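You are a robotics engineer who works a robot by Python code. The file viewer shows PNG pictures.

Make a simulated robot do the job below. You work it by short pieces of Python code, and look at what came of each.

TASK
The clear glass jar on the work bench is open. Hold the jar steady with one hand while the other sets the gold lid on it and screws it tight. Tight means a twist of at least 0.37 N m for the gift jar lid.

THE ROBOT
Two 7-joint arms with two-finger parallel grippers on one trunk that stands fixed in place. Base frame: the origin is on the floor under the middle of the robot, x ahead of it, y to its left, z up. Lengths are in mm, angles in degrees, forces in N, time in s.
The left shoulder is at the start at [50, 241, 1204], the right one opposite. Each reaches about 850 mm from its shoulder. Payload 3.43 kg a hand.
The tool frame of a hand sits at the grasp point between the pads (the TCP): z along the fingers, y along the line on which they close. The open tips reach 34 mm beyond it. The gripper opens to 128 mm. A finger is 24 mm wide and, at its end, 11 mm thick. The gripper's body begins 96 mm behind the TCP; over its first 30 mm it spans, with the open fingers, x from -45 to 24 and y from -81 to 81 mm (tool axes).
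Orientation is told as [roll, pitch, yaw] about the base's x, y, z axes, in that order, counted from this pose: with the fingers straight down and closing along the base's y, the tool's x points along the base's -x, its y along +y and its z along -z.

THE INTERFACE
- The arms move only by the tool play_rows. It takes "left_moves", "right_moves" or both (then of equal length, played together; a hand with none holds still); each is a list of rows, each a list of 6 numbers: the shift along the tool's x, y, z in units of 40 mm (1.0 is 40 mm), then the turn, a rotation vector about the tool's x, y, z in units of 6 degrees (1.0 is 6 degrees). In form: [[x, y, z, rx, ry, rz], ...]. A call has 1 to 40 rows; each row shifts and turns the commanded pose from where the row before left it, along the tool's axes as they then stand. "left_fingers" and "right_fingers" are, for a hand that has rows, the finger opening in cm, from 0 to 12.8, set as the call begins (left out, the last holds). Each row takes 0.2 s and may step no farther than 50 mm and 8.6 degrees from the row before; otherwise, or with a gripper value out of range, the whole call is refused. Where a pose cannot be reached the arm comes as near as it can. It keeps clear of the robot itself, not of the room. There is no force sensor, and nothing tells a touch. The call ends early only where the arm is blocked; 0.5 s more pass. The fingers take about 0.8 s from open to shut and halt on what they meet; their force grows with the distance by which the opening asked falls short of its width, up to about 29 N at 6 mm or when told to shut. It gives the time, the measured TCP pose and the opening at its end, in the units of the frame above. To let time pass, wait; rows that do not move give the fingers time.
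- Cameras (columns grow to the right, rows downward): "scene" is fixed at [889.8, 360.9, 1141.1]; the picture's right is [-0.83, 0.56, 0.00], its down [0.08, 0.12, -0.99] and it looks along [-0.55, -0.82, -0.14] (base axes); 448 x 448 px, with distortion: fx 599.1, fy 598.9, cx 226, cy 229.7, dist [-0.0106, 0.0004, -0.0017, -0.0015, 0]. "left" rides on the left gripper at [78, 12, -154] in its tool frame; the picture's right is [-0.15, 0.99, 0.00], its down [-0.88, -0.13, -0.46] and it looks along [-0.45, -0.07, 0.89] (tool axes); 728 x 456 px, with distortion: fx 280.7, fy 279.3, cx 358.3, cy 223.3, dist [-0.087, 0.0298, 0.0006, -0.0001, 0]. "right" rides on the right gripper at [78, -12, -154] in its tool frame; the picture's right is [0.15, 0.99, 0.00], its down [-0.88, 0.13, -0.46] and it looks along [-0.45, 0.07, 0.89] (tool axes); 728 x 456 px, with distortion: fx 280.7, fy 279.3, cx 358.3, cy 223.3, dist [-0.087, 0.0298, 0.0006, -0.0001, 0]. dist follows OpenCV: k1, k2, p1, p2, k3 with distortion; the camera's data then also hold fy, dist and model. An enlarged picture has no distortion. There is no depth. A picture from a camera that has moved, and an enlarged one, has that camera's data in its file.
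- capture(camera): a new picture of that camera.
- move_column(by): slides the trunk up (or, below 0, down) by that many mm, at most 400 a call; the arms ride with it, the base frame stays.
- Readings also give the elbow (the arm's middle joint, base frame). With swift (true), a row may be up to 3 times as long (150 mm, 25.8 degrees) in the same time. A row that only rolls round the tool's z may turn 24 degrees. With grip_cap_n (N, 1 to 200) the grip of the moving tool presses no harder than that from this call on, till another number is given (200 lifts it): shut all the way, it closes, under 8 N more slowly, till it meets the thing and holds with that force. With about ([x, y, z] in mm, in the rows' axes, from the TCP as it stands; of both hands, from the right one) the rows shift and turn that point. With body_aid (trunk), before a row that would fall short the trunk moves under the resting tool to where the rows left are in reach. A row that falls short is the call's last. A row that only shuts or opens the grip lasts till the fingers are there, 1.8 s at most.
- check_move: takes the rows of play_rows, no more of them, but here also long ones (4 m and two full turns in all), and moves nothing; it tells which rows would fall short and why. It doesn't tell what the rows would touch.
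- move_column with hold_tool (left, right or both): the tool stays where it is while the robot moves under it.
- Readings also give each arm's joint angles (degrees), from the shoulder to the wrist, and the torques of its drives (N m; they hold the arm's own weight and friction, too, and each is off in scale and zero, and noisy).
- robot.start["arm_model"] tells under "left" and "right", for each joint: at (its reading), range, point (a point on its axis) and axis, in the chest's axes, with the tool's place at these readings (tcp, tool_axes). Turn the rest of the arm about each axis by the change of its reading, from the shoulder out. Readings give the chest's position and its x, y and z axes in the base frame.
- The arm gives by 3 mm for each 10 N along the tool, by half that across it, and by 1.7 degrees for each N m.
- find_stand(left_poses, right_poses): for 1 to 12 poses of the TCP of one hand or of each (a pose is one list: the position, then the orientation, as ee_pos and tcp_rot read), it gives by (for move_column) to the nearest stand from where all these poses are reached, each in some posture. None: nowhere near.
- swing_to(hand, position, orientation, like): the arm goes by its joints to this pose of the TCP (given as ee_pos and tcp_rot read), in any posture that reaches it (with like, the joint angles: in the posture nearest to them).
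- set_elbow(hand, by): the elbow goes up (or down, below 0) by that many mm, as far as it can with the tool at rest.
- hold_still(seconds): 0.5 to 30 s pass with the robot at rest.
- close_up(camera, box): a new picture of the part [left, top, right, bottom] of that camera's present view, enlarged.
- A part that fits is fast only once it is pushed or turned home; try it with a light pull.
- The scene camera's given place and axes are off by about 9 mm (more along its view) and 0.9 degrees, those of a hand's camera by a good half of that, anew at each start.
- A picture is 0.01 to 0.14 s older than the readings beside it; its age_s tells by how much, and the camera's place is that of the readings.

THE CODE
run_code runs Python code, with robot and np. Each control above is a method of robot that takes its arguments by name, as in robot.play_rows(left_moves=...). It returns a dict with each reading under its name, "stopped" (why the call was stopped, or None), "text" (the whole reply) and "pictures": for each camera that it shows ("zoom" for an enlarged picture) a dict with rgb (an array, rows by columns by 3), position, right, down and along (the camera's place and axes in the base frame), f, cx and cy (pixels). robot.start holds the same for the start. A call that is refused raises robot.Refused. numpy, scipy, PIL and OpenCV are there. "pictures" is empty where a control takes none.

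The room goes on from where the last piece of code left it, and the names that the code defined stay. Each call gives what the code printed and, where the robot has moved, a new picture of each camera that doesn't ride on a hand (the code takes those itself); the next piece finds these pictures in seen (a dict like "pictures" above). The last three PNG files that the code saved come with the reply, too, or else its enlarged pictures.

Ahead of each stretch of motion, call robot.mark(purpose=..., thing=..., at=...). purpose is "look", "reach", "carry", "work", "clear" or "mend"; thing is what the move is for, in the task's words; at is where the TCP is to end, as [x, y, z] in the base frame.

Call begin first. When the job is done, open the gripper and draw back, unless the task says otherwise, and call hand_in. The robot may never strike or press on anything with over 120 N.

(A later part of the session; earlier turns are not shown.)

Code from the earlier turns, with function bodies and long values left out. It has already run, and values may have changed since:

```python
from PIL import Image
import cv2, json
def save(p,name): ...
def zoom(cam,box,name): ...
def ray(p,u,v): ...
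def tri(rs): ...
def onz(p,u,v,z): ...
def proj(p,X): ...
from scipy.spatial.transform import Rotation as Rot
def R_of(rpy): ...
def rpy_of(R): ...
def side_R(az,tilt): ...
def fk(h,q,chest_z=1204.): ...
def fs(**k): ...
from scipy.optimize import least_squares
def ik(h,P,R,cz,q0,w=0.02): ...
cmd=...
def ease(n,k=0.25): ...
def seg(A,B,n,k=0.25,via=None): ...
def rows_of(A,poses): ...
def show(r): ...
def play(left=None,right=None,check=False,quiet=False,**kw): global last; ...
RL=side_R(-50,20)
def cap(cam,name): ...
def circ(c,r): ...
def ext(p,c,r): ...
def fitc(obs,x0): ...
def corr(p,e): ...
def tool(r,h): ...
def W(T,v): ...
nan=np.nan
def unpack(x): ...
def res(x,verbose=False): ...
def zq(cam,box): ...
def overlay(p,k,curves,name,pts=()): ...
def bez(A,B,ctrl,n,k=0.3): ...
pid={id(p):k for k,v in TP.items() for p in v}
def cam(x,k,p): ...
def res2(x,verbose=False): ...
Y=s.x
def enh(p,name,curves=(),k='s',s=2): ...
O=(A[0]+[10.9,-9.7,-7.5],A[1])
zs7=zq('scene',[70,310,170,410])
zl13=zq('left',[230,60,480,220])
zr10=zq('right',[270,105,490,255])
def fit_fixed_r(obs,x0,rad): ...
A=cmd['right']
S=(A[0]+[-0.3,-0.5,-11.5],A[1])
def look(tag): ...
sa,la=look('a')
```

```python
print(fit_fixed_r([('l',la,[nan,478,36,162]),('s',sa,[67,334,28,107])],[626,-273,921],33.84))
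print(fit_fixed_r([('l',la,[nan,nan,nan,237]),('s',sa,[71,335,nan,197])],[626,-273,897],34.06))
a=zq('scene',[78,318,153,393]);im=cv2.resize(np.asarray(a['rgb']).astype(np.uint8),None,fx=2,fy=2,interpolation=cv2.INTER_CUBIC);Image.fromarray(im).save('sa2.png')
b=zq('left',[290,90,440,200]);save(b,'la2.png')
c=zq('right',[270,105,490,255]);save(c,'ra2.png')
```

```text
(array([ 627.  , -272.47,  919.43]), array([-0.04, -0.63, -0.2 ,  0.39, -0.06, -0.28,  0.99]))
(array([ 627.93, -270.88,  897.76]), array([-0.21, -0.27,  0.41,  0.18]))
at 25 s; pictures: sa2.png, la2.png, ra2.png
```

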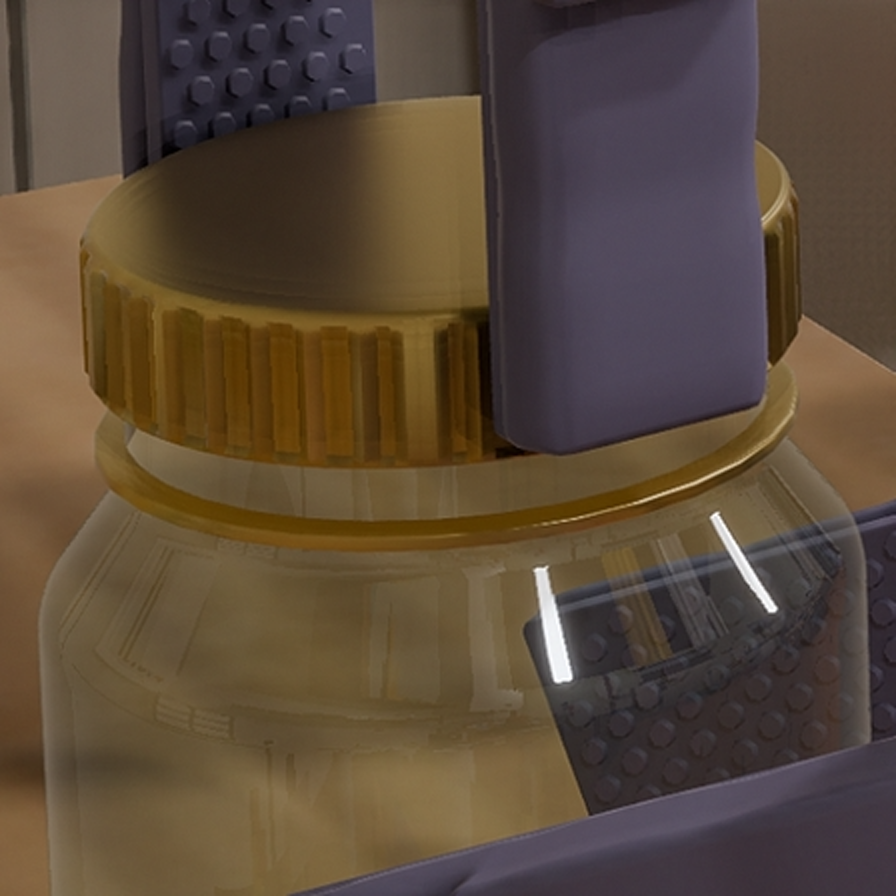

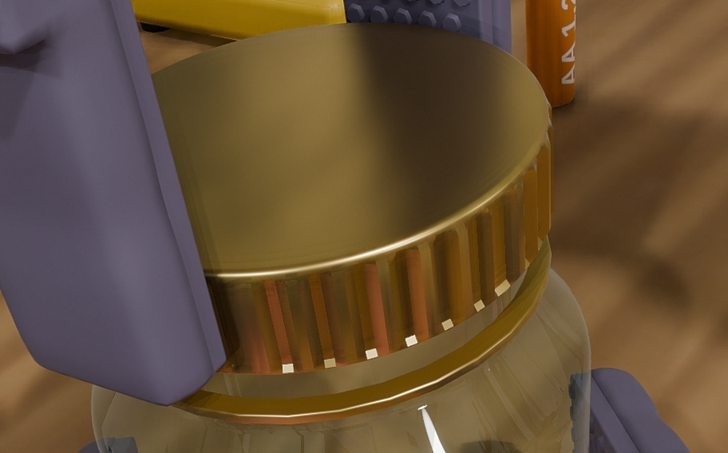

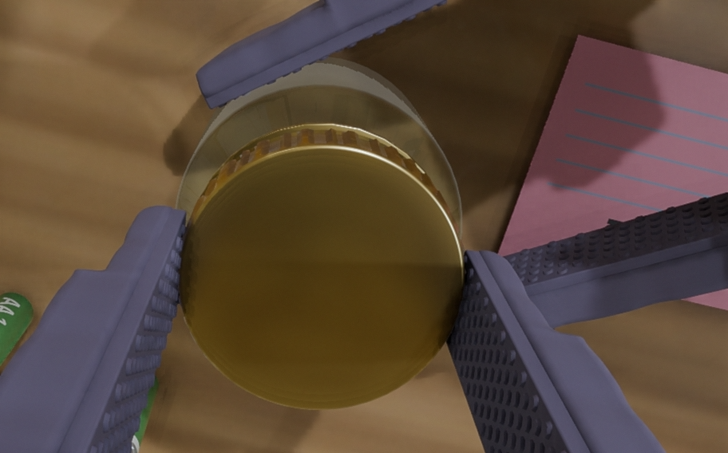

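```python
turned=0
def turn(deg,dz,n,k=0.15,dxy=(0,0),quiet=False,**kw):
    global turned
    A=cmd['right'];poses=[]
    for s_ in ease(n,k):
        poses.append((A[0]+np.array([dxy[0],dxy[1],-dz])*s_,A[1]@Rot.from_rotvec([0,0,np.radians(deg*s_)]).as_matrix()))
    r=play(right=poses,quiet=quiet,**kw);turned+=deg;print('turned',turned)
    return r
robot.mark(purpose='work',thing='gold lid, screwed clockwise onto the jar',at=[627,-273,937])
r=turn(90,1.8,13)
sb,lb=look('b')
rb=zq('right',[270,105,490,255]);save(rb,'r_b.png')
```

```text
left [612.8, -256.6, 860.4] [0.7, 70.3, 130.3] w 78.7 q [78.1, -6.5, -93.5, 62.3, 25.7, -22.6, -120.4] tq [11.9, -2.07, 6.43, 2.58, -0.02, 0.66, -0.19]
   cmd [ 611.36 -257.47  855.7 ] [ -0.  70. 130.]
right [626.7, -274.8, 940.3] [-0.1, -0.2, -84.6] w 66.8 q [105.3, 20.5, -98.1, 35.8, -79.6, 100.3, -80.1] tq [17.33, -2.66, 4.0, -0.4, 0.36, -1.0, 0.08]
   cmd [ 627.6 -273.7  940.2] [  0.   0. -85.]
stopped None clock 27.6 chest [0.7, -0.2, 1045.2]
turned 90
at 28 s; pictures: scene, s_b.png, l_b.png, r_b.png
```

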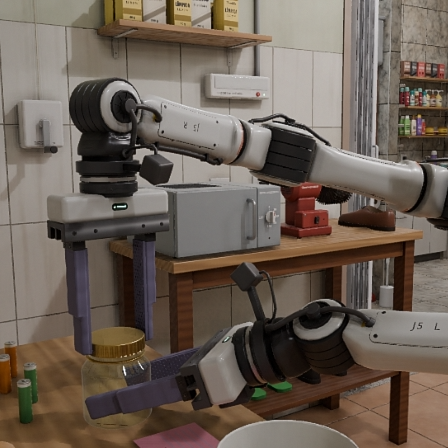

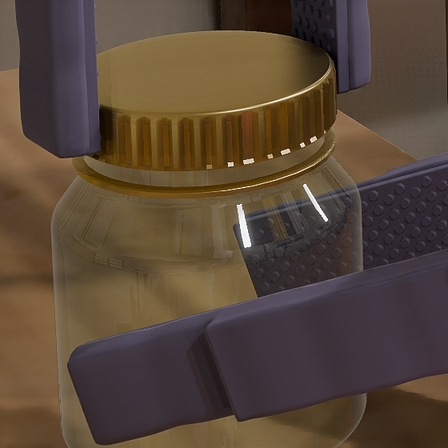

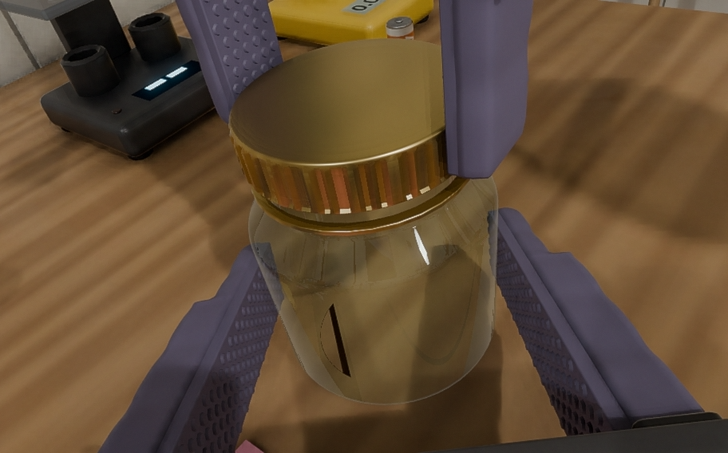

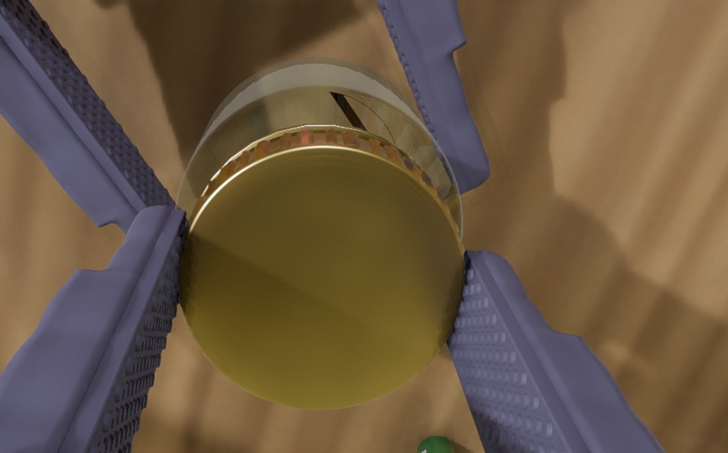

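```python
r=turn(140,1.9,19,0.12)
sc,lc=look('c')
def prof(p,u0,u1,v0,v1):
    im=np.asarray(p['rgb']).astype(float);return im[v0:v1,u0:u1].mean(1)
strip=np.hstack([np.asarray(p['rgb'])[10:220,150:215] for p in(sa,sb,sc)]).astype(np.uint8)
Image.fromarray(cv2.resize(strip,None,fx=4,fy=4,interpolation=cv2.INTER_CUBIC)).save('strip.png')
```

```text
left [613.1, -256.4, 860.4] [0.1, 70.3, 130.0] w 78.7 q [78.1, -6.6, -93.6, 62.2, 25.6, -22.7, -120.4] tq [11.93, -1.86, 6.75, 2.35, -0.04, 0.75, -0.05]
   cmd [ 611.36 -257.47  855.7 ] [ -0.  70. 130.]
right [625.8, -272.3, 939.4] [0.3, -0.3, 135.1] w 66.8 q [107.0, 20.1, -104.5, 35.7, -73.7, 98.4, 59.5] tq [16.76, -1.5, 3.07, -1.78, -0.46, -1.22, 0.07]
   cmd [ 627.6 -273.7  938.3] [  0.   0. 135.]
stopped None clock 31.6 chest [0.6, 0.1, 1045.4]
turned 230
at 32 s; pictures: scene, s_c.png, l_c.png, strip.png
```

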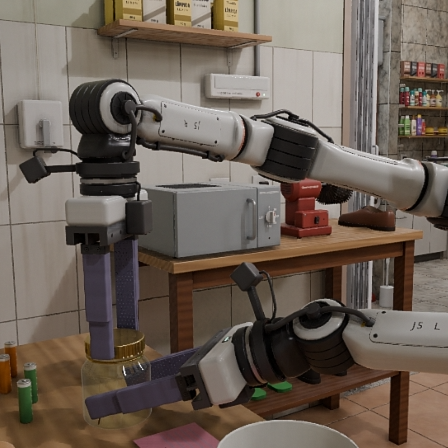

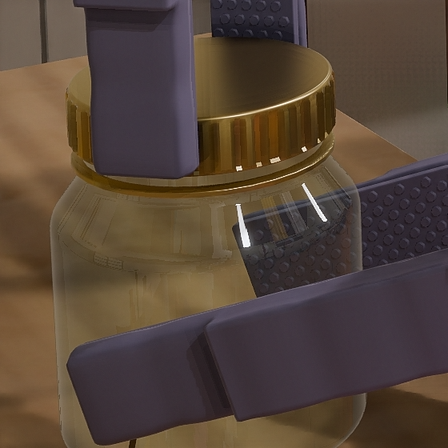

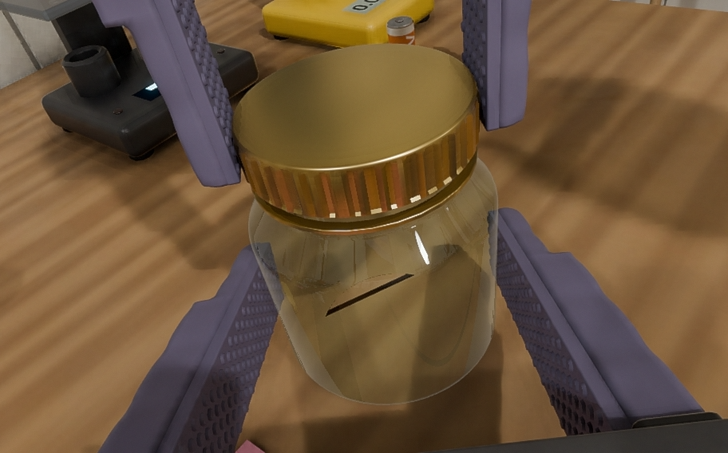

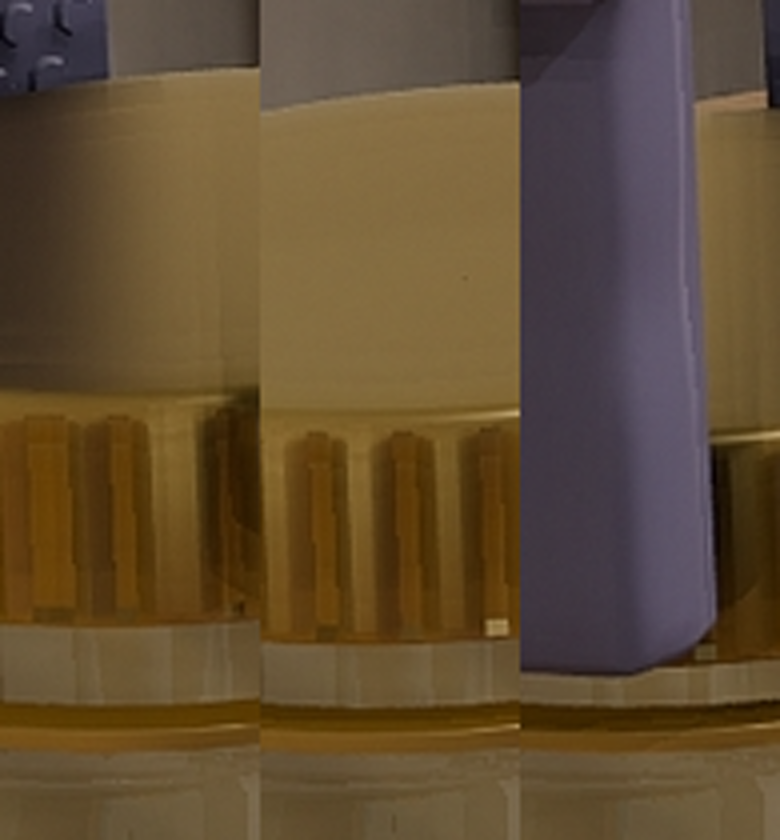

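```python
for d in (42,32,32):
    r=turn(d,d*4.2/360,int(np.ceil(d/8.2))+1,0.15)
    if abs(r['right_joint torques'][6])>0.3: break
sd,ld=look('d')
```

```text
left [612.5, -256.3, 858.8] [-0.2, 70.4, 128.9] w 78.7 q [78.3, -6.3, -94.1, 61.9, 26.3, -21.3, -121.0] tq [11.96, -2.87, 5.88, 2.92, 0.42, 0.17, 0.06]
   cmd [ 611.36 -257.47  855.7 ] [ -0.  70. 130.]
right [627.0, -271.9, 937.9] [0.2, 0.1, 94.6] w 66.8 q [108.2, 19.9, -108.9, 36.2, -69.9, 96.8, 100.0] tq [15.32, -1.21, 2.76, -2.9, -0.51, -1.02, 0.65]
   cmd [ 627.6  -273.7   937.81] [ 0.  0. 93.]
stopped None clock 33.3 chest [0.3, 0.8, 1045.6]
turned 272
at 33 s; pictures: scene, s_d.png, l_d.png
```

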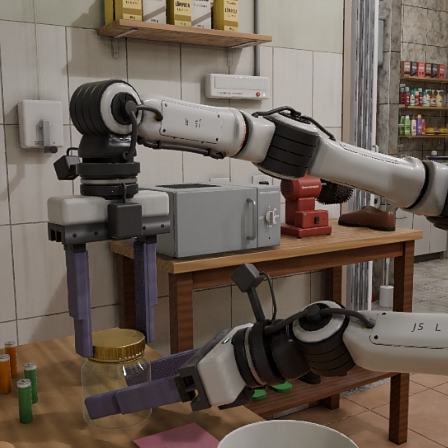

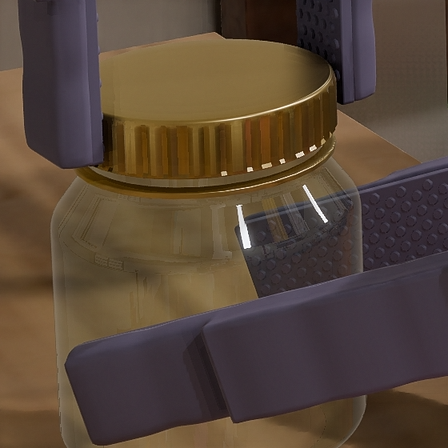

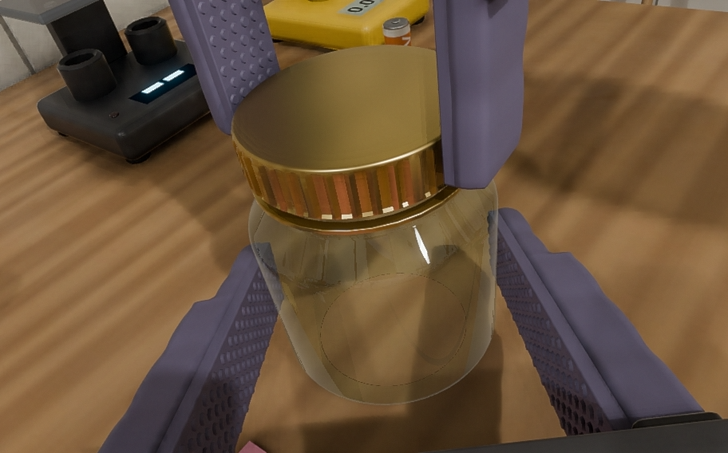

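```python
rd=zq('right',[270,105,490,255]);save(rd,'r_d.png')
r=turn(4,0,2,0)
se,le=look('e')
re_=zq('right',[270,105,490,255]);save(re_,'r_e.png')
```

```text
left [612.6, -256.1, 858.8] [0.0, 70.3, 128.7] w 78.7 q [78.5, -6.2, -94.4, 61.9, 26.9, -20.8, -121.2] tq [11.69, -3.55, 5.88, 2.62, 0.42, 0.35, 0.1]
   cmd [ 611.36 -257.47  855.7 ] [ -0.  70. 130.]
right [625.5, -273.1, 939.1] [0.2, 0.1, 90.8] w 66.4 q [108.2, 19.6, -109.1, 35.5, -69.9, 97.0, 103.5] tq [16.57, -1.84, 3.32, -2.6, -0.21, -1.61, 0.86]
   cmd [ 627.6  -273.7   937.81] [ 0.  0. 89.]
stopped None clock 34.0 chest [0.3, 0.7, 1045.6]
turned 276
at 34 s; pictures: scene, s_e.png, l_e.png, r_e.png
```

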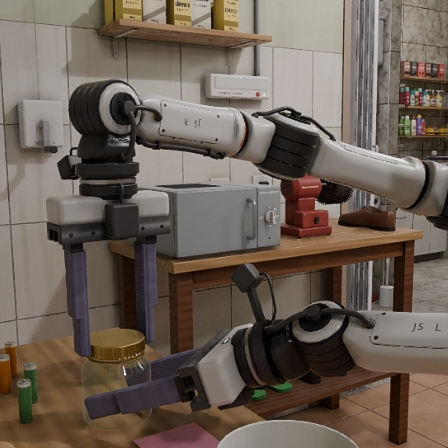

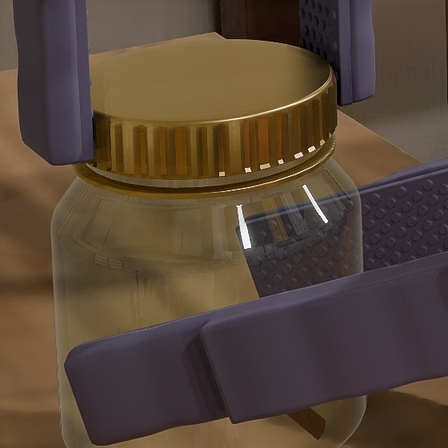

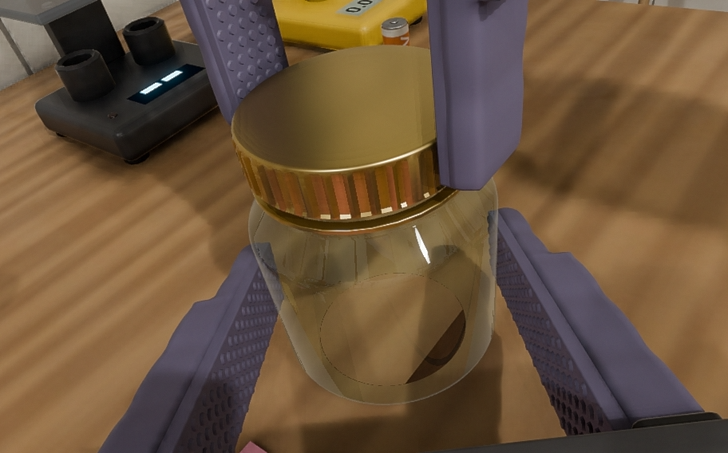

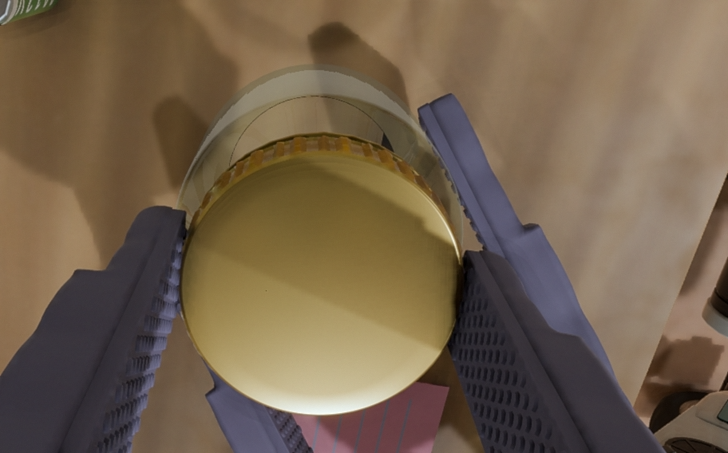

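```python
A=cmd['right'];ER=(np.array([565,-335,1010.]),A[1])
pR=bez(A,ER,[A[0]+[0,0,38],A[0]+[-8,-8,55]],12,0.35)
B=cmd['left'];EL=(B[0]-RL[:,2]*85+[0,0,12],B[1])
pL=[B]*6+seg(B,EL,8,0.35);pR+=[pR[-1]]*2
c=play(pL,pR,check=True)
if 'every row' in c['text']:
    robot.mark(purpose='clear',thing='gold lid (right hand), then the jar (left hand)',at=[float(v) for v in ER[0]])
    r=play(right=[cmd['right']],right_fingers=9.2)
    r=play(pL,pR,left_fingers=11.5)
    sf=zq('scene',[70,320,180,430]);save(sf,'s_f.png')
    pl6=cap('left','l6.png');pr6=cap('right','r6.png')
```

```text
every row is in reach
left [612.3, -256.5, 859.9] [-0.2, 70.4, 129.6] w 78.7 q [77.7, -6.4, -93.2, 62.6, 24.6, -23.0, -120.1] tq [12.72, -2.28, 6.48, 2.39, 0.16, 0.48, -0.05]
   cmd [ 611.36 -257.47  855.7 ] [ -0.  70. 130.]
right [628.1, -273.2, 939.0] [0.0, -0.1, 89.0] w 92.6 q [108.0, 19.6, -109.0, 35.2, -69.7, 96.7, 105.1] tq [17.66, -1.65, 3.27, -1.49, 0.13, -0.14, 0.02]
   cmd [ 627.6  -273.7   937.81] [ 0.  0. 89.]
stopped None clock 34.7 chest [0.4, 0.9, 1045.6]
left [558.8, -197.4, 900.0] [0.1, 69.9, 130.1] w 114.9 q [79.5, 8.7, -89.2, 90.6, 23.5, -36.7, -117.8] tq [14.42, -0.5, 11.05, 1.46, -0.54, 0.73, -0.02]
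   cmd [ 560.02 -196.28  896.77] [ -0.  70. 130.]
right [566.0, -335.1, 1008.3] [-0.1, -0.3, 88.7] w 92.6 q [119.5, 35.4, -108.3, 54.3, -70.0, 103.4, 108.7] tq [14.52, -4.11, 4.7, -1.64, 0.11, -0.03, -0.04]
   cmd [ 565. -335. 1010.] [ 0.  0. 89.]
stopped None clock 37.9 chest [0.0, -1.1, 1043.5]
at 38 s; pictures: scene, s_f.png, l6.png, r6.png
```

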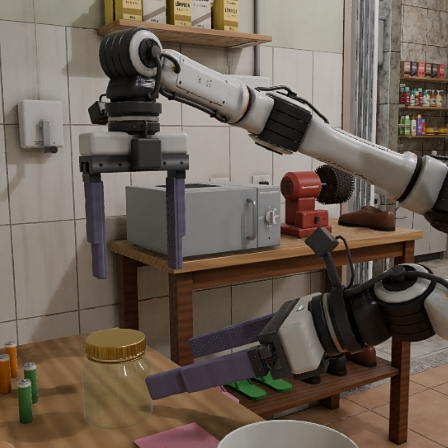

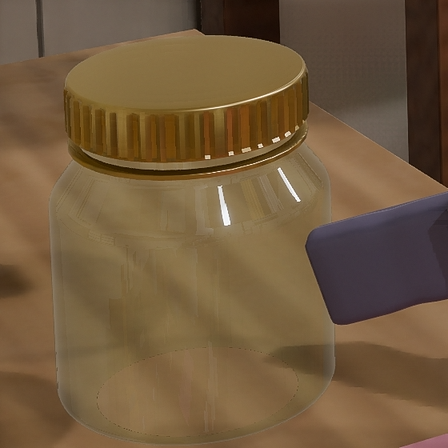

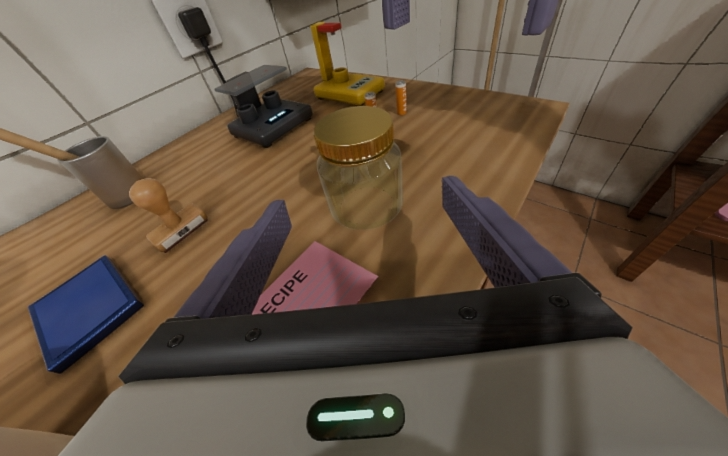

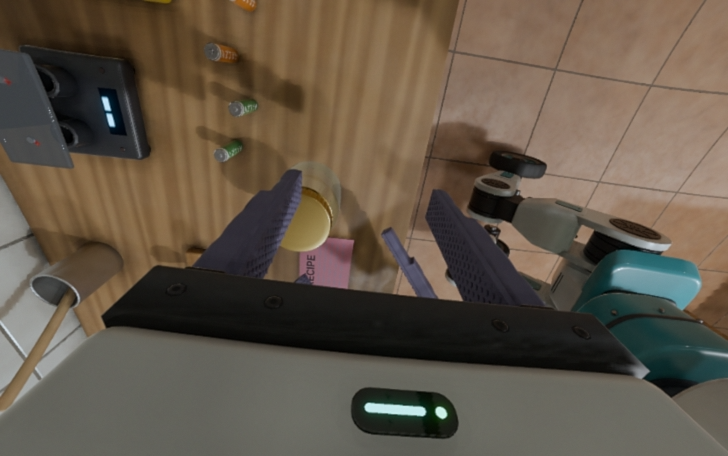

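Request:
hand_in()

```text
Handed in.
```

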